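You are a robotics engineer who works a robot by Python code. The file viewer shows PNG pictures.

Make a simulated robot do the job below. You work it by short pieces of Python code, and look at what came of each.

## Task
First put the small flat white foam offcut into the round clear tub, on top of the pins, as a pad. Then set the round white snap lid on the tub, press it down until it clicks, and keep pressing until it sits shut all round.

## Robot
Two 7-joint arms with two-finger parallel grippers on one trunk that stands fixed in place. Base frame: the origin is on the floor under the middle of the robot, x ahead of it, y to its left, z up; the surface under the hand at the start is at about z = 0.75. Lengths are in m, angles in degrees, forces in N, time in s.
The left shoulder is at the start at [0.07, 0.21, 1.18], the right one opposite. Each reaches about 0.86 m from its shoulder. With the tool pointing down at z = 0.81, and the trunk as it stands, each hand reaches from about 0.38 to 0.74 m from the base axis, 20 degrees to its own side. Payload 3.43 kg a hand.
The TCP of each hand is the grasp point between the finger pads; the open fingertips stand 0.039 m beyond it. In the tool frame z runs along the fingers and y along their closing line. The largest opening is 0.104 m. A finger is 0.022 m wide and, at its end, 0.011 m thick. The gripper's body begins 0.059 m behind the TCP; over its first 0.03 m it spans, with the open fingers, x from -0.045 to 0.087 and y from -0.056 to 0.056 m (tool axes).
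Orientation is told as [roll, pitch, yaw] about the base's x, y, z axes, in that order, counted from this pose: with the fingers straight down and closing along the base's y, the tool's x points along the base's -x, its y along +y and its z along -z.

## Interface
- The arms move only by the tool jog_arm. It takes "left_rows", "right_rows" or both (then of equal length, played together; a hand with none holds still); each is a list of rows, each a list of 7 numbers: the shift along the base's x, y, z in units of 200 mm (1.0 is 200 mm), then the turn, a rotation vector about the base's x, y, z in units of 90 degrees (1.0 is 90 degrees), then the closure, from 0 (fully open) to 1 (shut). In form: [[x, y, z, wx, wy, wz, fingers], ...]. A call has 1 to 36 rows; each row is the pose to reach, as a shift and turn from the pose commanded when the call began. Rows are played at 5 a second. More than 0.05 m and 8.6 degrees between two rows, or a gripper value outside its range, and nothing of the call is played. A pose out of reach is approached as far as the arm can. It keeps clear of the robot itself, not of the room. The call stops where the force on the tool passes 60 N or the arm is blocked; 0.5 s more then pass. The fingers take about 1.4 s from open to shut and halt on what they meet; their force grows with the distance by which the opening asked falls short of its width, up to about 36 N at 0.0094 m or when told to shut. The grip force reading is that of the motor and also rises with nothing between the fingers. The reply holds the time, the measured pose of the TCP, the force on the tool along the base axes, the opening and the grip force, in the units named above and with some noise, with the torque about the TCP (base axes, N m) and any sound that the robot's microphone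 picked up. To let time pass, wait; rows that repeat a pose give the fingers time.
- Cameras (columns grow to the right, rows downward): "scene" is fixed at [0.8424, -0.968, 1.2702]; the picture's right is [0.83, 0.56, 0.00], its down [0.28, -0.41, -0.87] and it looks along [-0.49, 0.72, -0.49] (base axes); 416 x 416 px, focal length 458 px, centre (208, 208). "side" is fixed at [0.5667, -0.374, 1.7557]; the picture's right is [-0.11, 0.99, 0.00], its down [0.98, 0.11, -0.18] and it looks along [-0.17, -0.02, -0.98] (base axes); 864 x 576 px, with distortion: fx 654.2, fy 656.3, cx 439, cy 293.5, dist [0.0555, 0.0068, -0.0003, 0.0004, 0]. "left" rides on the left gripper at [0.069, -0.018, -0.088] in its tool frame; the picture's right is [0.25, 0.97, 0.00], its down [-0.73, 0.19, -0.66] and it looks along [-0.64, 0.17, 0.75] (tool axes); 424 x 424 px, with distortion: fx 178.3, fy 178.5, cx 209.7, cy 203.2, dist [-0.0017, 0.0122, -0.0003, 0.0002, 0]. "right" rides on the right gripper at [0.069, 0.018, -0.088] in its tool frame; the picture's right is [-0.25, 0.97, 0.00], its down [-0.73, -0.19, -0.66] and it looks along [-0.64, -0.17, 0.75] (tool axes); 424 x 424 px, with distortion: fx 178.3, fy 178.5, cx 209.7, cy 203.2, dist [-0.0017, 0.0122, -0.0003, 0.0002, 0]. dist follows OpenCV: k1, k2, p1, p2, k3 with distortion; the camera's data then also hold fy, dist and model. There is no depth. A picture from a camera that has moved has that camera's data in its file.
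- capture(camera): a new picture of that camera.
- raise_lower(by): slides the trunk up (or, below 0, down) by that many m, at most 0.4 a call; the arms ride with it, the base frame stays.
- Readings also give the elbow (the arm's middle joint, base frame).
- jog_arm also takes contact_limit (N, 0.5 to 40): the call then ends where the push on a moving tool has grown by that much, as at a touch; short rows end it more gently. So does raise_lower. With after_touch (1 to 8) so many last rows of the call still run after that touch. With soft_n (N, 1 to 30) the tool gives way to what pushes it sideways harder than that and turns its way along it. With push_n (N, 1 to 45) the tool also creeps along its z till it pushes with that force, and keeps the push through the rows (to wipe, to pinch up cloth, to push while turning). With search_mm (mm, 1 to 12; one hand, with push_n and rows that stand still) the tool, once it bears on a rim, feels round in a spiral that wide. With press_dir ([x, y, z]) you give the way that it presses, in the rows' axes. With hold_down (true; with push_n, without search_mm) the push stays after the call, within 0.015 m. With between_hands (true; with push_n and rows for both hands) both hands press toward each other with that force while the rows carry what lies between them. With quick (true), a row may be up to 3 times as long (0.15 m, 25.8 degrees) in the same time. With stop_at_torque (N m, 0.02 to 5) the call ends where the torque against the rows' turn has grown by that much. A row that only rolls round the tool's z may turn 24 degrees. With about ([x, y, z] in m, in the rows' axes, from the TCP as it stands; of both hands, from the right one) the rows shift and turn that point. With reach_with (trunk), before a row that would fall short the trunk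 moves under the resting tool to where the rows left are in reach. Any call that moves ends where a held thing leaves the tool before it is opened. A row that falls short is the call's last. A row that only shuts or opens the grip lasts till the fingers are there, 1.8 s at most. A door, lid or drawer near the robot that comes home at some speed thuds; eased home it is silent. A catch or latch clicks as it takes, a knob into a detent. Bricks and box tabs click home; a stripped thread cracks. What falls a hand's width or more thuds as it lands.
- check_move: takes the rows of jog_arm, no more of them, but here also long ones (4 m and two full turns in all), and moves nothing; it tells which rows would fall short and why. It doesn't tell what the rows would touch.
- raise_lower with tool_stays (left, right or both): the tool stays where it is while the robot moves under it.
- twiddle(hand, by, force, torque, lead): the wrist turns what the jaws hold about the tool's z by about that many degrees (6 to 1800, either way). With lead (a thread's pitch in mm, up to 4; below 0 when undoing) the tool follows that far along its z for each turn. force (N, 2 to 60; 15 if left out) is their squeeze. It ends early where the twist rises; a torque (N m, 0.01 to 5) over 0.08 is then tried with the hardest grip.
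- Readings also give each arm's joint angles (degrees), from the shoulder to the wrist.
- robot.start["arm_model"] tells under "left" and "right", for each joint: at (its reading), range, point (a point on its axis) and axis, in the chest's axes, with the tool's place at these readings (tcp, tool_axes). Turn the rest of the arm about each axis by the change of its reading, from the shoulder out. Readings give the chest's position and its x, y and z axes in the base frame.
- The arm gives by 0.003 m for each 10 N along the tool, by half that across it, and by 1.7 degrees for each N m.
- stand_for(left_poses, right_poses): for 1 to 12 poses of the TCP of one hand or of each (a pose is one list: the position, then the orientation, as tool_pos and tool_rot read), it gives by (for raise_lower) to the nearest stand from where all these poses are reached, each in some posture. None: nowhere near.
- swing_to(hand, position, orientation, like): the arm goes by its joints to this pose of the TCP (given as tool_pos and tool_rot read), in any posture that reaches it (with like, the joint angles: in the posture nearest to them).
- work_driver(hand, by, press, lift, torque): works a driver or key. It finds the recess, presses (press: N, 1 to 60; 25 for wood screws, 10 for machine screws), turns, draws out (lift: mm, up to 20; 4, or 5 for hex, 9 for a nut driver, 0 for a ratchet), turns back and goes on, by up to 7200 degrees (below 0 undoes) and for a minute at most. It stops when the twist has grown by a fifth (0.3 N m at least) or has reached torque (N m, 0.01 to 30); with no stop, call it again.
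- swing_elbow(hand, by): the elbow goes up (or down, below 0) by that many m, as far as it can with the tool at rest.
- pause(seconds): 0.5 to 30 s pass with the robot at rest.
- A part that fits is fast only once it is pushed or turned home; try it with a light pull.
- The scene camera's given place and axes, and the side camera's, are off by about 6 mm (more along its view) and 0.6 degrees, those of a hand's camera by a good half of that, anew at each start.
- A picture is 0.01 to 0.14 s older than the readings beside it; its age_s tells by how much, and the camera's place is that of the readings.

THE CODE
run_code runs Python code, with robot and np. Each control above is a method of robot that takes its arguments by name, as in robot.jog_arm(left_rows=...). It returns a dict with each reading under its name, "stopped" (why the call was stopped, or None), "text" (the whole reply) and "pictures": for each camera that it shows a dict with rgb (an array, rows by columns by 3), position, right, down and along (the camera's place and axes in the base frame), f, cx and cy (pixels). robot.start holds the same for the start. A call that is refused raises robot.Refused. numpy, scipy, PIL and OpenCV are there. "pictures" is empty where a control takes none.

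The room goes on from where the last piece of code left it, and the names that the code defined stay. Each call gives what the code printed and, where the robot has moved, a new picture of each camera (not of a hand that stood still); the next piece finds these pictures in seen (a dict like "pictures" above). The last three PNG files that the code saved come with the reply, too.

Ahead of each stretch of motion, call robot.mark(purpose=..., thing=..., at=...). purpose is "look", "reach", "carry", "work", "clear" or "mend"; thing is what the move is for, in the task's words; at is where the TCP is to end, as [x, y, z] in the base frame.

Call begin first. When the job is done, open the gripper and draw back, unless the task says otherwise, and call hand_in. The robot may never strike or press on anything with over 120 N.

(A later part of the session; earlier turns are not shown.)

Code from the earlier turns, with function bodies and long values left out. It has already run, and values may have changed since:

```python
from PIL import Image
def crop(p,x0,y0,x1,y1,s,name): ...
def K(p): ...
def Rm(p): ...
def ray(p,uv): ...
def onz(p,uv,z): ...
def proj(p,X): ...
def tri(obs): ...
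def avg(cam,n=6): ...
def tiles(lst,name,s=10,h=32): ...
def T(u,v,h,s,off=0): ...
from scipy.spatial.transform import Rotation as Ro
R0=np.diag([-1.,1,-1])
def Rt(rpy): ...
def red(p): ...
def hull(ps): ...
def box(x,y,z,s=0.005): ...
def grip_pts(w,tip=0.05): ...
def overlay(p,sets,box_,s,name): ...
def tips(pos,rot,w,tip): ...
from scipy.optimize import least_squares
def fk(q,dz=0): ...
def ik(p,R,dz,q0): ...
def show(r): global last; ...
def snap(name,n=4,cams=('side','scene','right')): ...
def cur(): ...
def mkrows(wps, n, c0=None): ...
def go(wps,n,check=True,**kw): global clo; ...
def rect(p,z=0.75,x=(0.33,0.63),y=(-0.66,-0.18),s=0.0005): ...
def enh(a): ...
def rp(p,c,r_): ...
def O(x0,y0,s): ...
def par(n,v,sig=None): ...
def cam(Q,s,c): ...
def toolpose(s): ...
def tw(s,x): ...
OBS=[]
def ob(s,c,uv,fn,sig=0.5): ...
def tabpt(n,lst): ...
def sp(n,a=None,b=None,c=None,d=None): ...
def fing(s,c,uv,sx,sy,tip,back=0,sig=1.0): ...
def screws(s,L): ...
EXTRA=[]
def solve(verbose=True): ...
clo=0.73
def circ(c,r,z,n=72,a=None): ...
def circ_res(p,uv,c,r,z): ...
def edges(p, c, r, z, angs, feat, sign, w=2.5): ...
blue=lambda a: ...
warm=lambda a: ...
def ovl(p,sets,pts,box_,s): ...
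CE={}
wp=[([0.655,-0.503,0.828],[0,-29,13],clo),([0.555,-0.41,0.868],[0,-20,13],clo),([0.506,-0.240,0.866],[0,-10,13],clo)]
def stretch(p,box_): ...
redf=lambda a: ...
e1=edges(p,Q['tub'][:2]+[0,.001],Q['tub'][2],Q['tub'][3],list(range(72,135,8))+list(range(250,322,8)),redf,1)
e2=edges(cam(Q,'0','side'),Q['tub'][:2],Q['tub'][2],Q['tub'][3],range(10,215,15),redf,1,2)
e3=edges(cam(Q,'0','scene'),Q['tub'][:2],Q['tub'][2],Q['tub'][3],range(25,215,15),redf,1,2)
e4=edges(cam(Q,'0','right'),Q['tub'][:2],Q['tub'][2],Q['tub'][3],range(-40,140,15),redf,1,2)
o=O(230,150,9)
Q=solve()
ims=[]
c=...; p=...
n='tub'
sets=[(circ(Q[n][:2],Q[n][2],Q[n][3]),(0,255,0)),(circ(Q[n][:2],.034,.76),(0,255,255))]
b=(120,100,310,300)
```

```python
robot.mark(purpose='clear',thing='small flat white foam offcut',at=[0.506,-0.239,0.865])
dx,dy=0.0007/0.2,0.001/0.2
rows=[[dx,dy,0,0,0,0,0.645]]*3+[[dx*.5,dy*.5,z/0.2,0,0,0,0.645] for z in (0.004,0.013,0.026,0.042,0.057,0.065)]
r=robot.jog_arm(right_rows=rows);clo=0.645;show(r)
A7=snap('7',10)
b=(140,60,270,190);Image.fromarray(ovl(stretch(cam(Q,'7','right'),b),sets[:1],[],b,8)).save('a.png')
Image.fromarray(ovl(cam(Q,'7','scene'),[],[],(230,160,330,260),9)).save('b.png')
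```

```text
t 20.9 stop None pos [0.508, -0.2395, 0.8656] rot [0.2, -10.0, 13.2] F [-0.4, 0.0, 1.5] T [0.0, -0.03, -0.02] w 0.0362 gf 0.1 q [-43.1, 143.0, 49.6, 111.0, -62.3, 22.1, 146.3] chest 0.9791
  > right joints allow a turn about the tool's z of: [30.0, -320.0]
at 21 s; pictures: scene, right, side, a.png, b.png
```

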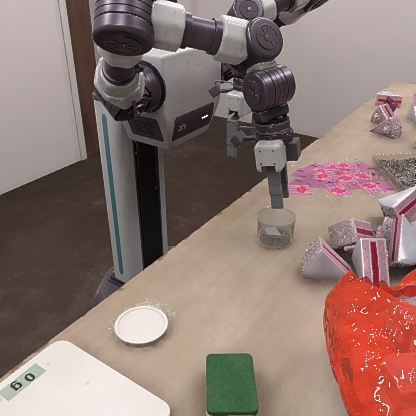

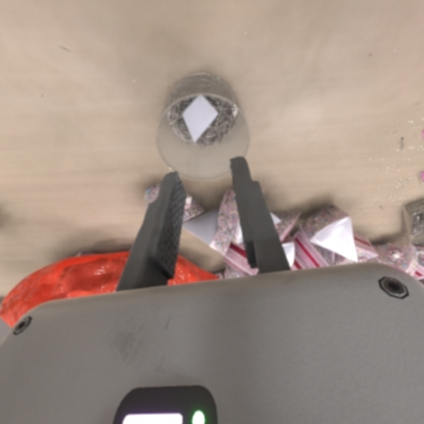

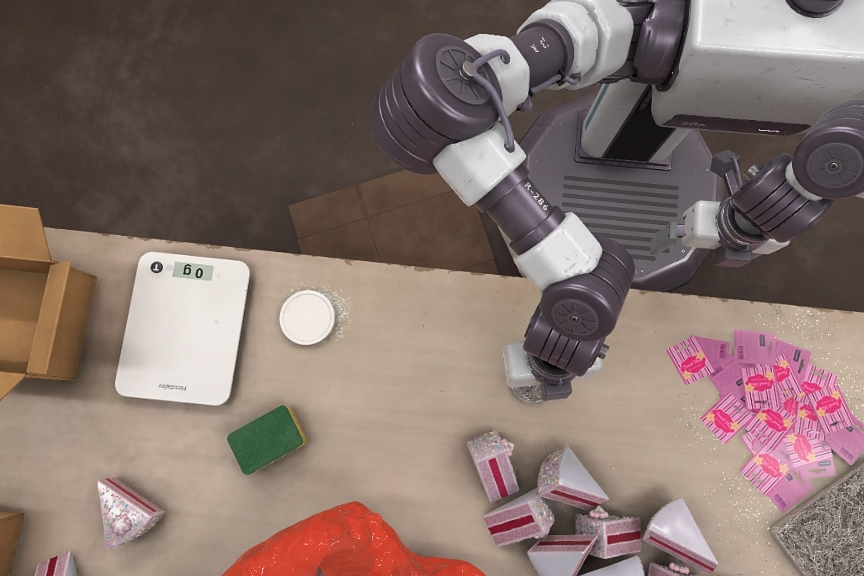

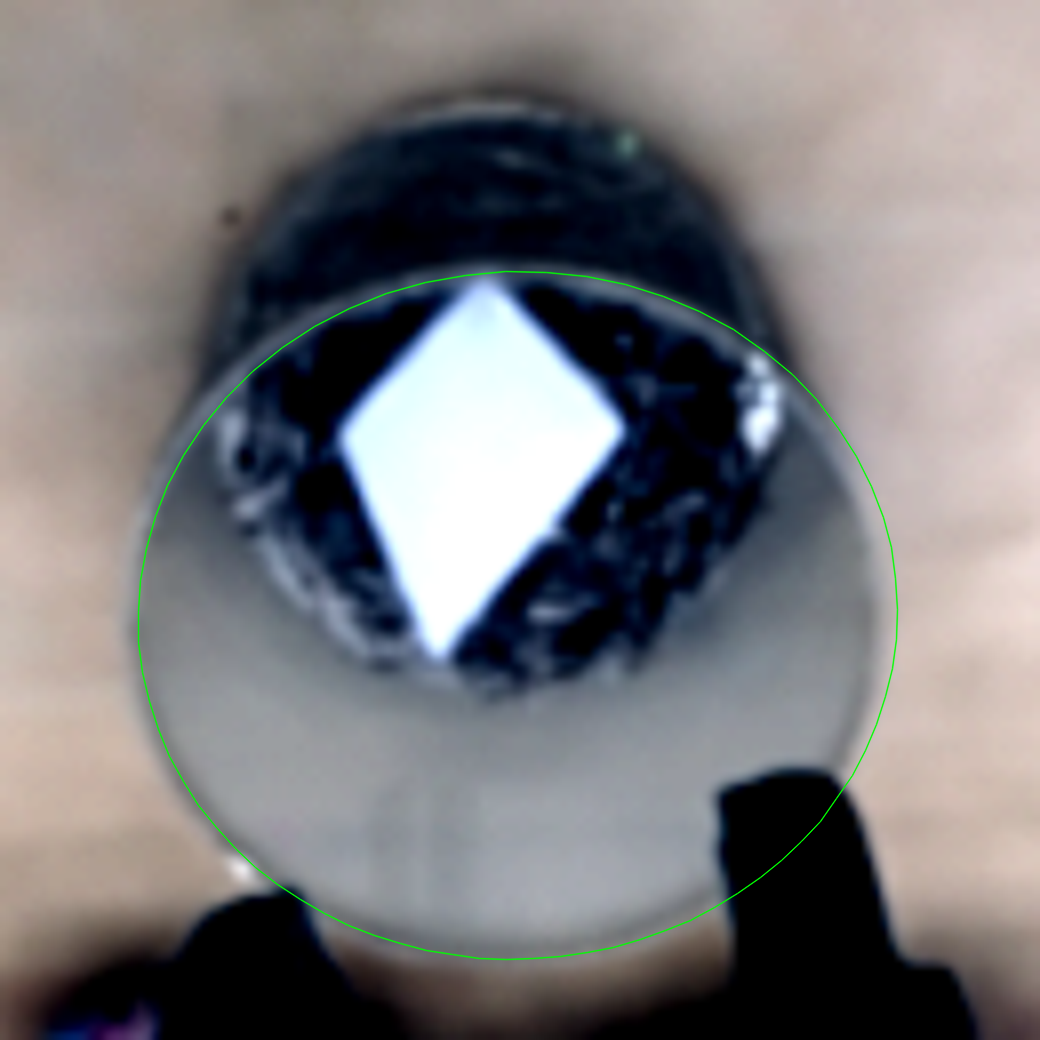

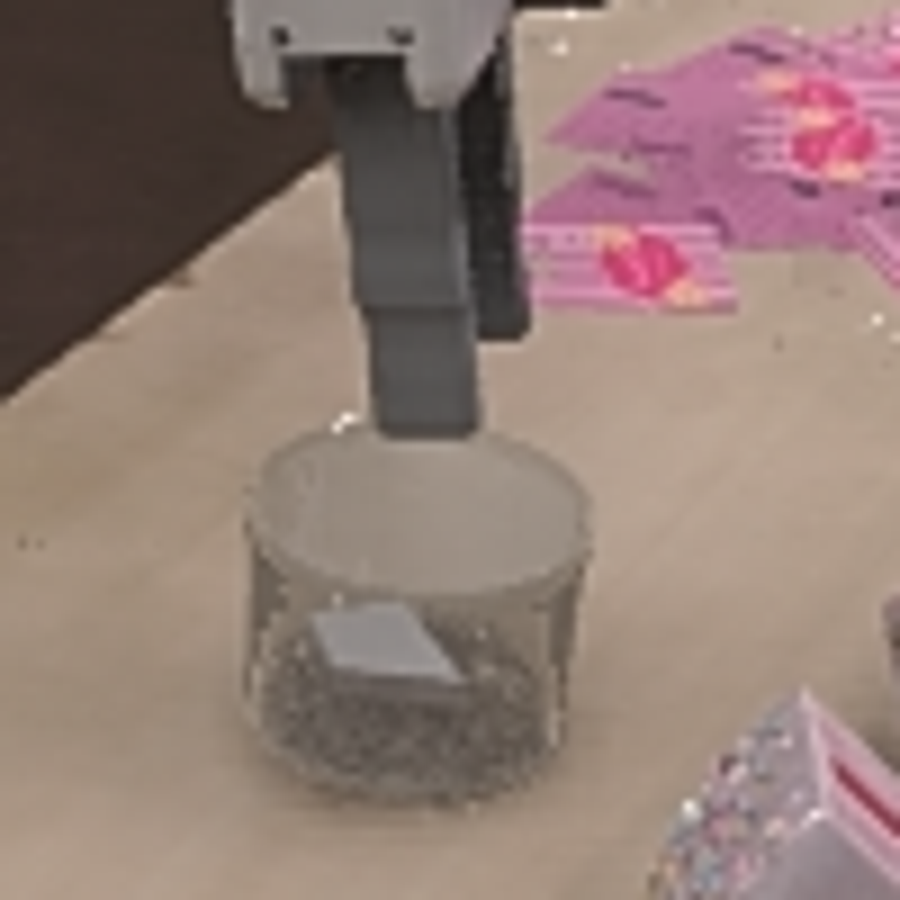

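```python
o=O(140,60,8);o2=O(230,160,9)
for a,b_ in zip([o(485,276),o(628,430),o(438,665),o(336,435)],[o2(311,617),o2(405,600),o2(466,685),o2(330,668)]):
    print(tri([(cam(Q,'7','right'),a),(cam(Q,'7','scene'),b_)]))
p=cam(Q,'7','right')
c2=Q['tub'][:2]+[0,-.002]
e1=edges(p,c2,Q['tub'][2],Q['tub'][3],list(range(72,125,8))+list(range(250,305,8))+list(range(-20,35,8)),redf,1)
e3=edges(cam(Q,'7','scene'),c2,Q['tub'][2],Q['tub'][3],list(range(25,95,12))+list(range(160,215,12)),redf,1,2)
CE['tub2','7','right']=e1;CE['tub2','7','scene']=e3
par('tub2',c2)
def cq(Q,n): return np.r_[Q[n],Q['tub'][2:]] if n.startswith('tub') and n!='tub' else Q[n]
EXTRA[:]=[lambda Q:np.concatenate([circ_res(cam(Q,s,c),uv,cq(Q,n)[:2],cq(Q,n)[2],cq(Q,n)[3])/0.6 for (n,s,c),uv in CE.items()])]
screws('6',[o2(239,217),o2(352,217),o2(254,325),o2(367,325)])
Q=solve()
b=(140,60,270,190);Image.fromarray(ovl(stretch(cam(Q,'7','right'),b),[(circ(Q['tub2'],*Q['tub'][2:]),(0,255,0))],e1,b,8)).save('a.png')
```

```text
(array([ 0.48280658, -0.24066963,  0.76803879]), [array([-0.3, -0.4]), array([ 0.2, -0. ])])
(array([ 0.4986999 , -0.22505536,  0.77025482]), [array([-0.1, -0.1]), array([ 0.1, -0. ])])
(array([ 0.52705197, -0.24952213,  0.77035831]), [array([-0.4, -0.5]), array([ 0.3, -0.1])])
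(array([ 0.49782848, -0.25887618,  0.76916065]), [array([-0.6, -0.7]), array([ 0.4, -0.1])])
rms 0.48 []
side [ 0.0006  0.0008 -0.0006 -0.0012 -0.0003  0.0048] [0.0039 0.0036 0.0014 0.0036 0.0039 0.0015]
scene [-0.0065  0.0023 -0.0104  0.0048 -0.0028 -0.0049] [0.0011 0.0011 0.0008 0.0013 0.0013 0.001 ]
right [ 0.0018 -0.0023  0.0017 -0.0002  0.0046  0.0002] [0.0003 0.0006 0.0007 0.0014 0.0012 0.0014]
zt [0.7502] [0.0009]
fh [0.0072] [0.0005]
tipo [0.0388] [0.0008]
tip49 [0.0291] [0.0009]
hw [0.0103] [0.0002]
dw [0.0022] [0.0006]
padl [0.0695] [0.0007]
fA [ 0.6731 -0.499 ] [0.0006 0.0004]
fB [ 0.6907 -0.4843] [0.0006 0.0005]
fC [ 0.7174 -0.5113] [0.0006 0.0005]
fD [ 0.6876 -0.5182] [0.0006 0.0005]
scr [ 0.0119 -0.0565 -0.1021 -0.0776] [0.0002 0.0007 0.0008 0.0008]
tub [ 0.5076 -0.2387  0.0382  0.8072] [0.0005 0.0003 0.0002 0.0009]
lid [ 0.4506 -0.5905  0.0421  0.7581] [0.0005 0.0004 0.0002 0.001 ]
tub2 [ 0.5078 -0.2401] [0.0005 0.0003]
at 21 s; pictures: a.png
```

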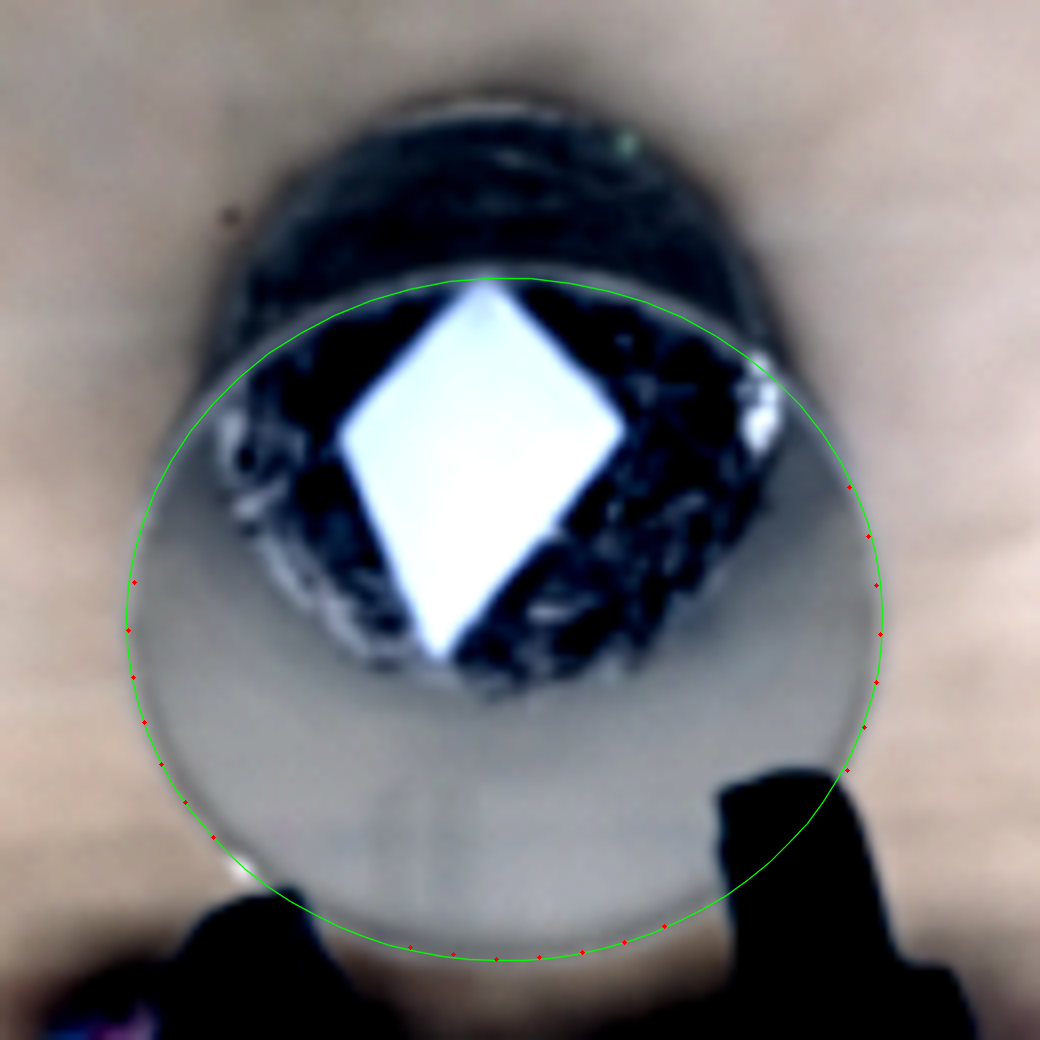

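```python
print(robot.check_move(right_rows=mkrows([([0.508,-0.24,0.87],[0,0,25],clo),([0.508,-0.24,0.825],[0,0,25],clo)],8))['text'])
wp=[([0.468,-0.47,0.855],[0,-3,22],0.15),([0.4506,-0.5905,0.812],[0,0,25],0.04)]
c=robot.check_move(right_rows=mkrows(wp,14));print(c['text'])
if 'every row is in reach' in c['text']:
    robot.mark(purpose='reach',thing='round white snap lid',at=[0.4506,-0.5905,0.787])
    go(wp,14,check=False)
    A8=snap('8',8)
    sets=[(circ(Q['lid'][:2],*Q['lid'][2:]),(0,255,0)),(circ(Q['lid'][:2],Q['lid'][2],.7502),(0,0,255))]
    Image.fromarray(ovl(cam(Q,'8','right'),sets,[],(110,70,310,240),5)).save('a.png')
    Image.fromarray(ovl(cam(Q,'8','scene'),sets,[],(90,260,190,360),9)).save('b.png')
```

```text
every row is in reach
every row is in reach
t 24.4 stop None pos [0.4476, -0.5922, 0.8105] rot [-0.3, 0.1, 25.0] F [1.0, 0.4, 0.3] T [-0.01, -0.02, -0.02] w 0.0984 gf 0.0 q [-38.9, 126.2, 11.9, 72.5, -66.4, 35.3, 71.7] chest 0.9797
  > right joints allow a turn about the tool's z of: [110.0, -280.0]
at 24 s; pictures: scene, right, side, a.png, b.png
```

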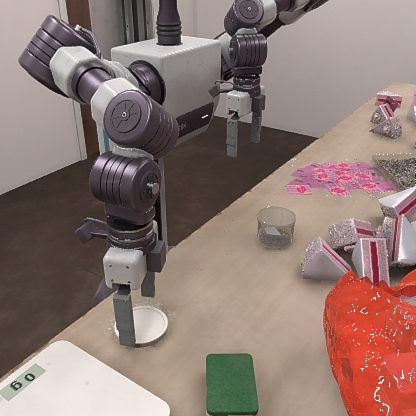

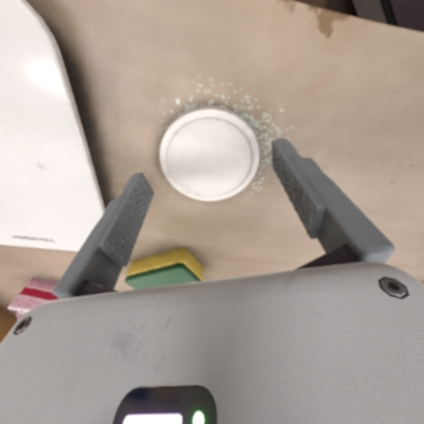

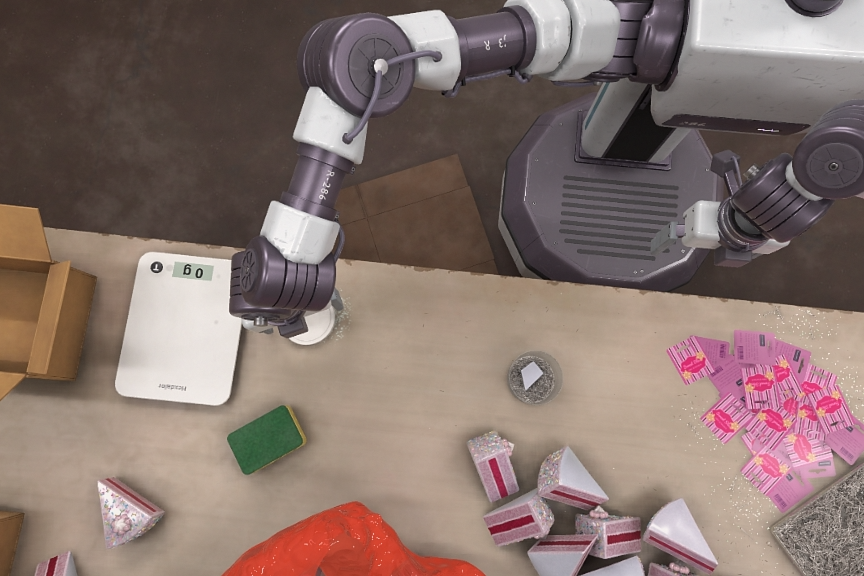

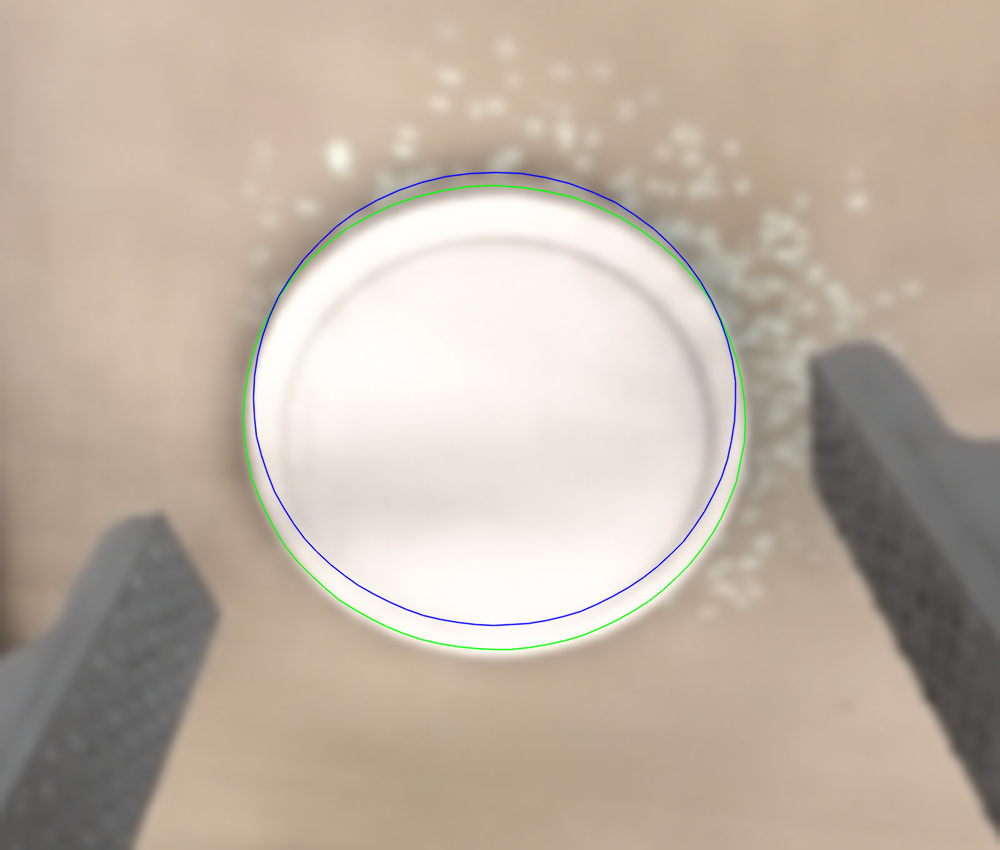

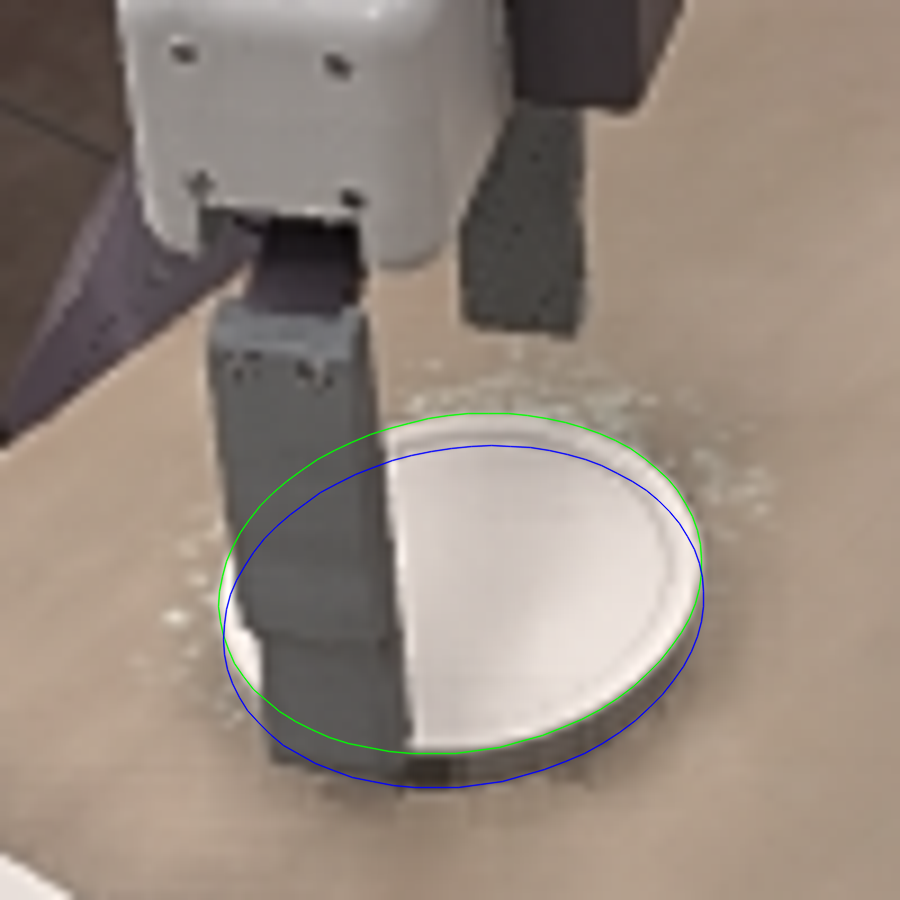

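```python
o2=O(90,260,9);screws('8',[o2(183,53),o2(337,66),o2(199,184),o2(351,198)])
CE['lid','8','right']=edges(cam(Q,'8','right'),Q['lid'][:2]+[.001,0],Q['lid'][2],Q['lid'][3],range(0,360,15),blue,-1)
CE['tub2','8','side']=edges(cam(Q,'8','side'),Q['tub2'],Q['tub'][2],Q['tub'][3],range(10,215,15),redf,1,2)
CE['tub2','8','scene']=edges(cam(Q,'8','scene'),Q['tub2'],Q['tub'][2],Q['tub'][3],range(25,215,15),redf,1,2)
Q=solve();print(toolpose('8'))
go([(np.r_[Q['lid'][:2]+[.0004,0],0.7905],[0,0,25],0.09)],5,check=False)
A9=snap('9',8)
sets=[(circ(Q['lid'][:2],*Q['lid'][2:]),(0,255,0))]+tips(last['right_tool_pos'],last['right_tool_rot'],last['right_width']+.002,.037)
Image.fromarray(ovl(cam(Q,'9','right'),sets,[],(110,70,310,240),5)).save('a.png')
Image.fromarray(ovl(cam(Q,'9','scene'),sets,[],(90,270,190,370),9)).save('b.png')
```

```text
rms 0.6 []
side [-0.0007  0.0013  0.0005 -0.0011  0.0013  0.004 ] [0.0039 0.0034 0.0012 0.0035 0.0038 0.0013]
scene [-0.0046  0.003  -0.0081  0.0054 -0.0042 -0.0047] [0.0009 0.001  0.0007 0.0013 0.0012 0.0009]
right [ 0.0018 -0.0029  0.0022 -0.0017  0.0065  0.0002] [0.0003 0.0006 0.0007 0.0011 0.0011 0.0013]
zt [0.75] [0.0009]
fh [0.0074] [0.0005]
tipo [0.0392] [0.0007]
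tip49 [0.0293] [0.0009]
hw [0.0103] [0.0002]
dw [0.0022] [0.0006]
padl [0.0692] [0.0007]
fA [ 0.6731 -0.4986] [0.0005 0.0004]
fB [ 0.6907 -0.4839] [0.0006 0.0005]
fC [ 0.7174 -0.5107] [0.0005 0.0005]
fD [ 0.6876 -0.5178] [0.0006 0.0005]
scr [ 0.0119 -0.0553 -0.1009 -0.0765] [0.0002 0.0006 0.0007 0.0007]
tub [ 0.5077 -0.2384  0.0381  0.8071] [0.0004 0.0003 0.0002 0.0008]
lid [ 0.4514 -0.5896  0.042   0.7584] [0.0003 0.0003 0.0001 0.0009]
tub2 [ 0.5076 -0.2399] [0.0004 0.0003]
(array([ 0.44983901, -0.59178583,  0.81034658]), array([[-0.90679615, -0.42165253, -0.00240106],
       [-0.42168839,  0.90670445, -0.00453774],
       [ 0.0040753 , -0.00308871, -1.00004361]]))
t 25.6 stop None pos [0.4542, -0.5893, 0.7928] rot [-0.3, 0.2, 25.0] F [0.8, 0.4, 0.0] T [0.0, -0.05, 0.03] w 0.096 gf 0.0 q [-41.8, 125.7, 13.3, 72.8, -64.2, 34.1, 73.5] chest 0.9797
  > right joints allow a turn about the tool's z of: [110.0, -280.0]
at 26 s; pictures: scene, right, side, a.png, b.png
```

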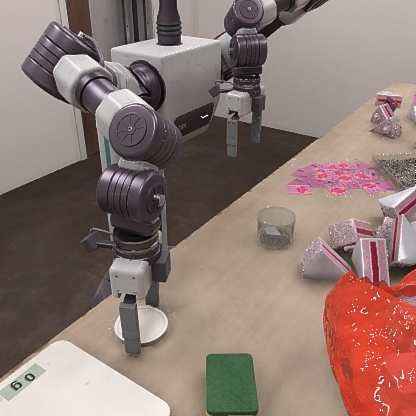

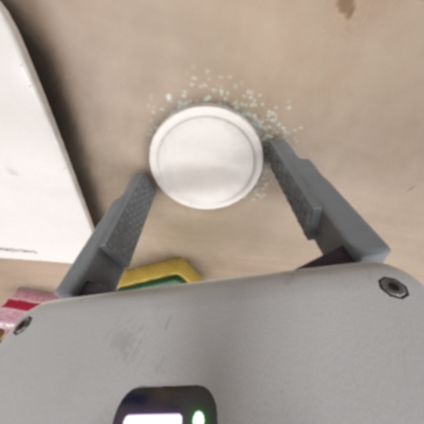

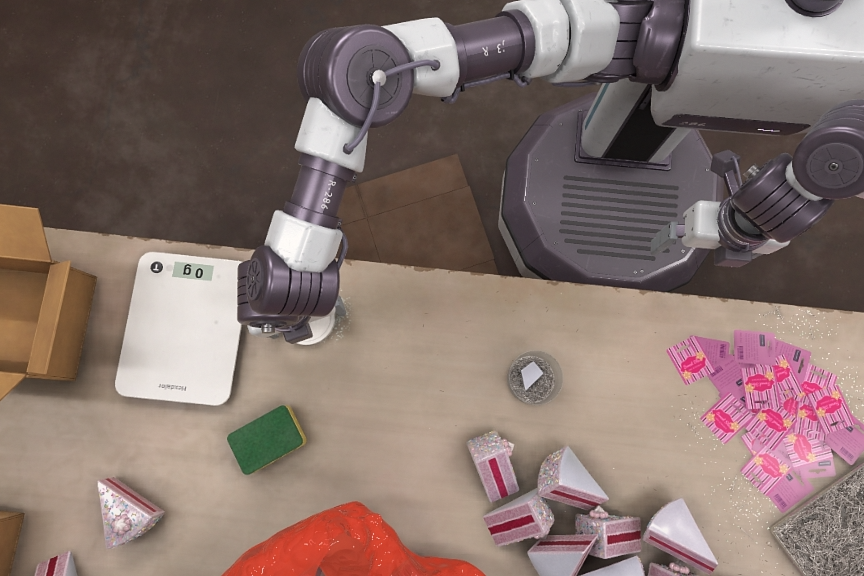

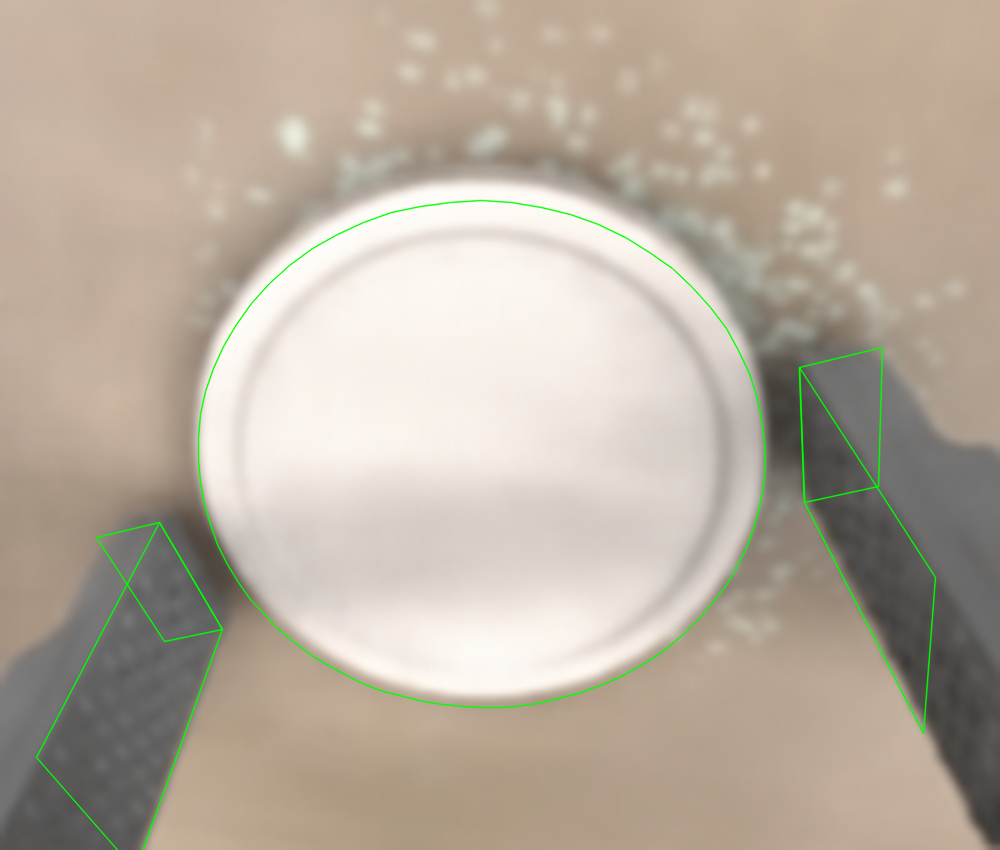

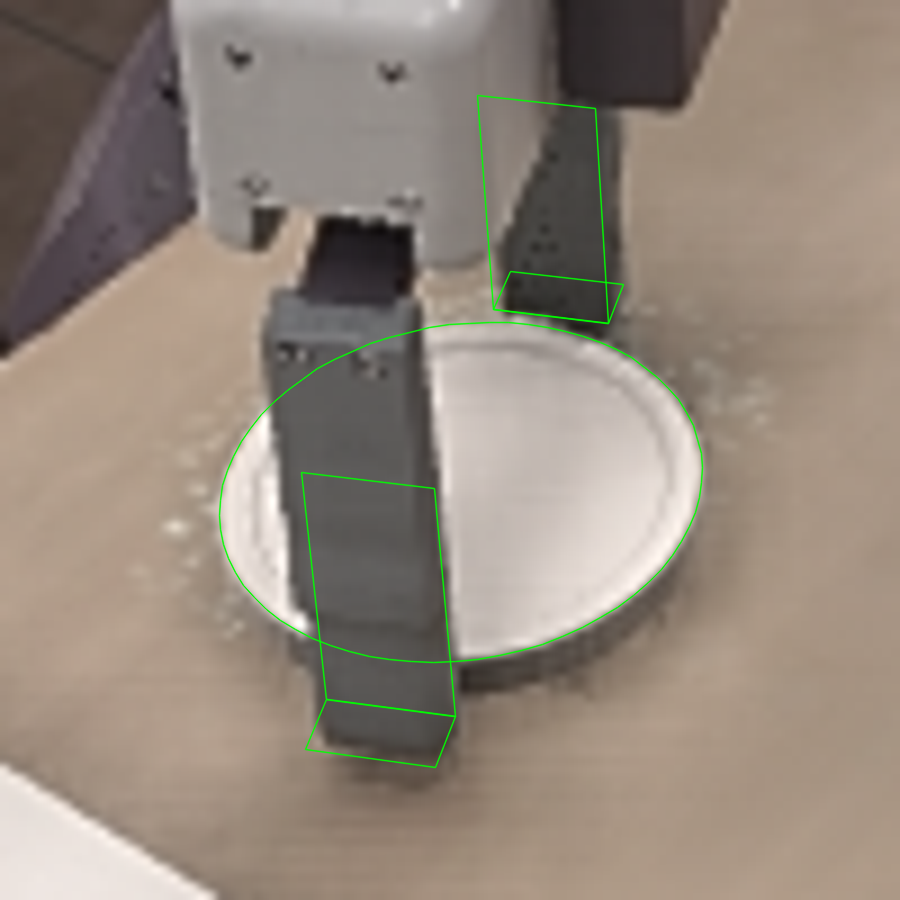

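```python
for i in range(3):
    c=robot.capture(camera='right');print(c.get('right_tool_pos'),c['pictures']['right']['position'])
_cam0=cam;_tp0=toolpose
def dpose(Q,s):
    return Q['p'+s] if 'p'+s in Q else np.zeros(6)
def toolposeQ(Q,s):
    p,R=_tp0(s);d=dpose(Q,s);return p+d[:3],Ro.from_rotvec(d[3:]).as_matrix()@R
def cam(Q,s,c):
    p=_cam0(Q,s,c)
    if c=='right':
        t,_=_tp0(s);d=dpose(Q,s);M=Ro.from_rotvec(d[3:]).as_matrix()
        p['position']=t+d[:3]+M@(p['position']-t)
        for k in ('right','down','along'): p[k]=M@p[k]
    return p
_QQ=[Q]
def tw(s,x):
    p,R=toolposeQ(_QQ[0],s);return p+np.array(x)@R.T
def wrap(fn):
    def g_(Q): _QQ[0]=Q;return fn(Q)
    return g_
OBS[:]=[(s,c,uv,wrap(fn),sig) for s,c,uv,fn,sig in OBS]
def ob(s,c,uv,fn,sig=0.5): OBS.append((s,c,np.array(uv),wrap(fn),sig))
def addp(s): par('p'+s,np.zeros(6),[.0009]*3+[.0025]*3)
for s in '01256789': addp(s)
o2=O(90,270,9);screws('9',[o2(238,56),o2(392,71),o2(254,184),o2(405,202)])
CE['lid','9','right']=edges(cam(Q,'9','right'),Q['lid'][:2]-[.002,.001],Q['lid'][2]+.0005,Q['lid'][3],range(0,360,15),blue,-1)
Q=solve()
for s in '56789':
    p,R=toolposeQ(Q,s);print(s,p.round(4),Ro.from_matrix(R@R0).as_euler('xyz',degrees=True).round(2))
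print((np.r_[Q['lid'][:2],Q['lid'][3]]-p)@R)
```

```text
None [ 0.3831 -0.6017  0.8797]
None [ 0.3831 -0.6017  0.8797]
None [ 0.3831 -0.6017  0.8797]
rms 0.42 []
side [0.0004 0.0027 0.0002 0.0006 0.0002 0.0054] [0.0039 0.0038 0.0021 0.0038 0.0039 0.0022]
scene [-0.0049  0.0009 -0.0099  0.0033 -0.0043 -0.0036] [0.0018 0.0018 0.0017 0.0021 0.0022 0.0019]
right [ 0.0019 -0.002   0.0022  0.0022  0.0037  0.0001] [0.0005 0.0008 0.0009 0.003  0.0028 0.0023]
zt [0.7501] [0.0012]
fh [0.0073] [0.0006]
tipo [0.0388] [0.0009]
tip49 [0.0289] [0.0011]
hw [0.0103] [0.0002]
dw [0.0019] [0.0006]
padl [0.0693] [0.0007]
fA [ 0.673  -0.4986] [0.0008 0.0007]
fB [ 0.6905 -0.4839] [0.0008 0.0008]
fC [ 0.7173 -0.5108] [0.0008 0.0008]
fD [ 0.6875 -0.5178] [0.0008 0.0008]
scr [ 0.0119 -0.0559 -0.1023 -0.0778] [0.0001 0.0007 0.0011 0.0011]
tub [ 0.5078 -0.2388  0.0381  0.8073] [0.0007 0.0006 0.0002 0.0012]
lid [ 0.4506 -0.59    0.0421  0.7583] [0.0006 0.0006 0.0002 0.0012]
tub2 [ 0.5076 -0.2403] [0.0007 0.0007]
p0 [ 0.0004  0.0002  0.0004  0.0006 -0.0003 -0.0002] [0.0006 0.0006 0.0006 0.0019 0.002  0.002 ]
p1 [ 0.      0.0006 -0.0001  0.0005  0.0002  0.0001] [0.0005 0.0005 0.0005 0.0019 0.0022 0.0021]
p2 [ 0.0001  0.0005 -0.0001  0.0001  0.0006  0.0003] [0.0006 0.0006 0.0006 0.0021 0.0023 0.0024]
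p5 [ 0.0006 -0.0001 -0.0006 -0.0002  0.0001  0.0001] [0.0006 0.0006 0.0005 0.0022 0.0023 0.0025]
p6 [-0.0004 -0.0005 -0.0005  0.0006 -0.0004 -0.0001] [0.0007 0.0009 0.0007 0.0025 0.0025 0.0025]
p7 [-0.0005 -0.0003  0.0005 -0.0003 -0.0001  0.    ] [0.0007 0.0006 0.0006 0.0025 0.0025 0.0025]
p8 [-0.0011 -0.0004 -0.0003  0.0021  0.0005  0.    ] [0.0006 0.0005 0.0005 0.0022 0.0022 0.0024]
p9 [ 0.0006  0.0002  0.0008 -0.0024 -0.001   0.0001] [0.0006 0.0005 0.0006 0.0023 0.0023 0.0024]
5 [ 0.5079 -0.2378  0.8649] [  0.27 -10.09  12.66]
6 [ 0.5063 -0.2405  0.8002] [  0.2  -10.01  13.16]
7 [ 0.5089 -0.2403  0.8652] [ 0.31 -9.91 13.18]
8 [ 0.4488 -0.5922  0.8101] [-0.05  0.21 24.94]
9 [ 0.454  -0.5887  0.7919] [-0.21  0.29 24.92]
[0.00345957 0.00037472 0.03361271]
at 26 s; pictures: none, as the robot has not moved
```

```python
def row(dx,dy,dz,c,w=(0,0,0)): return [dx/.2,dy/.2,dz/.2,w[0]/90,w[1]/90,w[2]/90,c]
rows=[row(-.002,-.0008,-.002,.11),row(-.003,-.0011,-.0035,.16),row(-.003,-.0011,-.005,.21),row(-.003,-.0011,-.0055,.26),row(-.003,-.0011,-.0055,.26),row(-.003,-.0011,-.0055,.26)]
r=robot.jog_arm(right_rows=rows);clo=.26;show(r)
A10=snap('10',8)
def lid_in_tool(s,c0=(0,0,.028),fit_r=False):
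    # lid's top circle in the tool frame, from the hand picture
    p=dict(_cam0(Q,s,'right'));t,R=_tp0(s)
    p['position']=(p['position']-t)@R
    for k in ('right','down','along'): p[k]=p[k]@R
    x=np.array(c0,float)
    for w in (6,2.5):
        e=edges(p,x[:2],Q['lid'][2],x[2],range(0,360,10),blue,-1,w)
        r_=least_squares(lambda x:circ_res(p,e,x[:2],Q['lid'][2],x[2]),x,x_scale=.001,loss='soft_l1',f_scale=.4);x=r_.x
    return x,np.sqrt((r_.fun**2).mean()),p,e
x,rms,p,e=lid_in_tool('10');print(x,rms,_tp0('10')[0])
Image.fromarray(ovl(p,[(circ(x[:2],Q['lid'][2],x[2]),(0,255,0))],e,(110,70,310,240),5)).save('a.png')
Image.fromarray(ovl(cam(Q,'10','scene'),[],[],(90,270,190,370),9)).save('b.png')
```

```text
t 27.1 stop None pos [0.4511, -0.5904, 0.789] rot [0.0, 0.2, 25.0] F [-0.8, -0.7, 4.4] T [0.01, 0.01, -0.02] w 0.0865 gf 30.5 q [-42.1, 125.3, 13.2, 72.8, -63.9, 34.0, 73.3] chest 0.9798
  > right joints allow a turn about the tool's z of: [110.0, -280.0]
[ 0.00080115 -0.0002684   0.02982932] 0.17530422129203374 [ 0.45245682 -0.59014897  0.78776001]
at 27 s; pictures: scene, right, side, a.png, b.png
```

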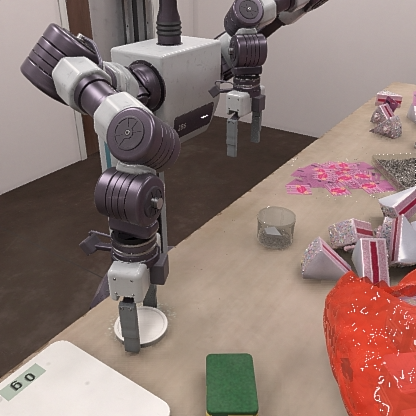

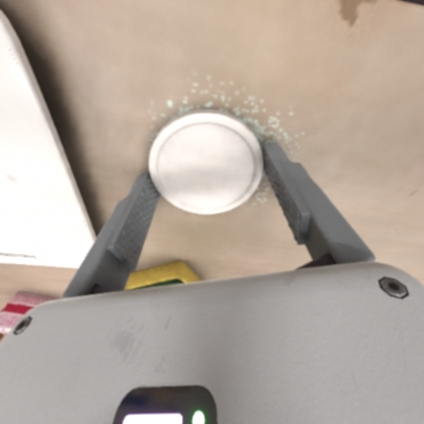

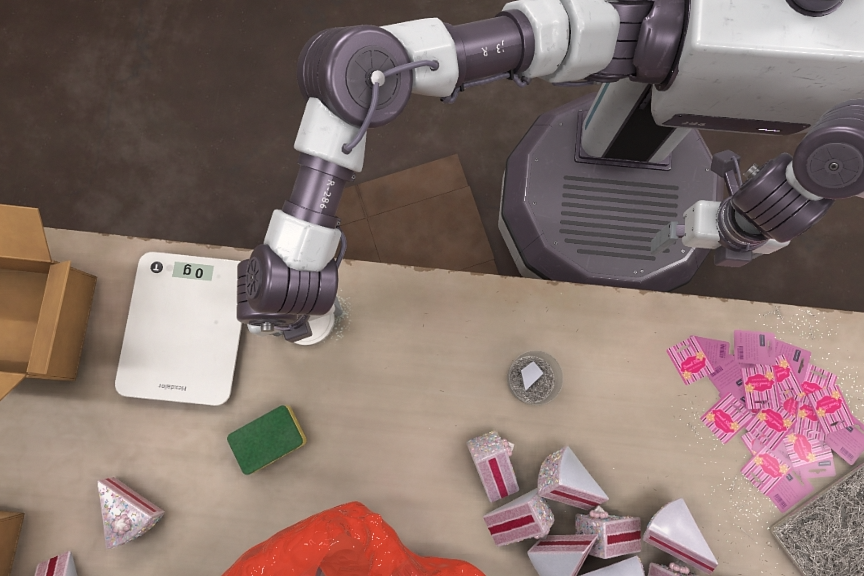

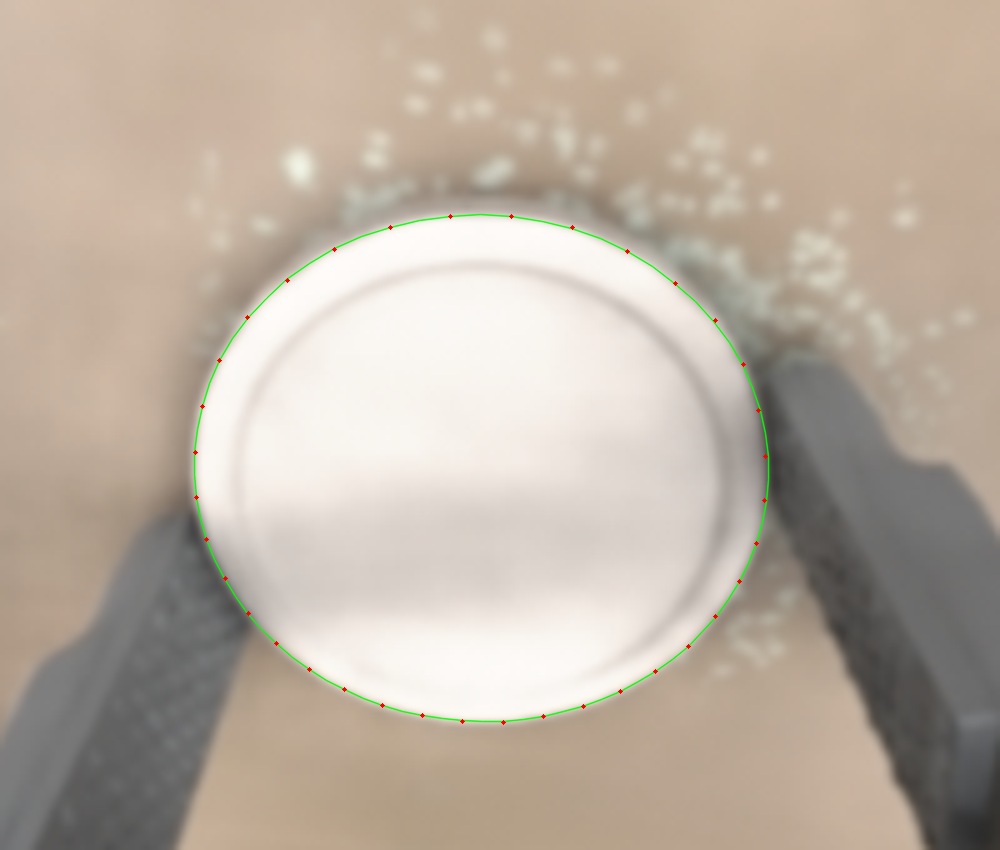

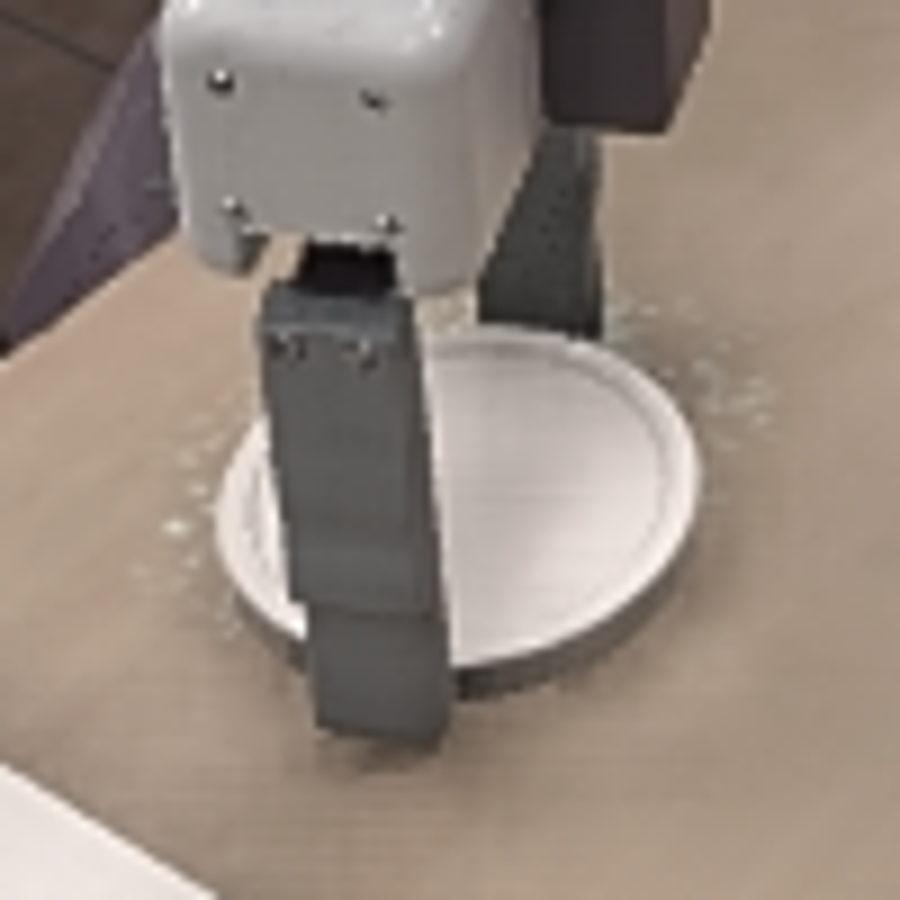

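```python
CMD=np.array([0.4522,-0.59154,0.7842]);CR=[0,0,25]
def cur(): return CMD.copy(),Rt(CR)
def go(wps,n,**kw):
    global clo,CMD,CR
    rows=mkrows(wps,n)
    r=robot.jog_arm(right_rows=rows,**kw);clo=rows[-1][6];CMD=np.array(wps[-1][0],float);CR=list(wps[-1][1]);show(r);return r
wp=[([0.456,-0.575,0.835],CR,clo),([0.485,-0.39,0.872],CR,clo),([0.5089,-0.2421,0.856],CR,clo)]
c=robot.check_move(right_rows=mkrows(wp,17));print(c['text'])
if 'every row is in reach' in c['text']:
    robot.mark(purpose='carry',thing='round white snap lid',at=[0.508,-0.240,0.842])
    go(wp,17)
    A11=snap('11',10)
    x,rms,p,e=lid_in_tool('11',(0,0,.03));print(x,rms,_tp0('11')[0])
    t,R=_tp0('11');L=t+R@x;print(L)
    sets=[(circ(Q['tub2'],.040,Q['tub'][3]),(0,255,0)),(circ(Q['tub2'],.036,.750),(0,0,255)),(circ(L[:2],.042,L[2]),(255,0,0))]
    Image.fromarray(ovl(cam(Q,'11','right'),sets,[],(120,60,300,230),6)).save('a.png')
    Image.fromarray(np.hstack([ovl(cam(Q,'11','scene'),s_,[],(240,170,315,260),10) for s_ in (sets,[])])).save('b.png')
    Image.fromarray(np.hstack([ovl(cam(Q,'11','side'),s_,[],(495,335,585,420),8) for s_ in (sets,[])])).save('c.png')
```

```text
every row is in reach
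t 30.9 stop None pos [0.5057, -0.2387, 0.8589] rot [0.0, 0.2, 25.0] F [0.1, -0.4, 0.1] T [-0.03, -0.03, -0.01] w 0.0865 gf 28.6 q [-50.5, 146.6, 56.3, 101.2, -74.2, 29.5, 127.2] chest 0.9802
  > right joints allow a turn about the tool's z of: [40.0, -300.0]
[ 0.00061154 -0.00002394  0.03504252] 1.0093055941310616 [ 0.50805242 -0.24070218  0.85718779]
[ 0.50744937 -0.24090346  0.82214558]
at 33 s; pictures: scene, right, side, a.png, b.png, c.png
```

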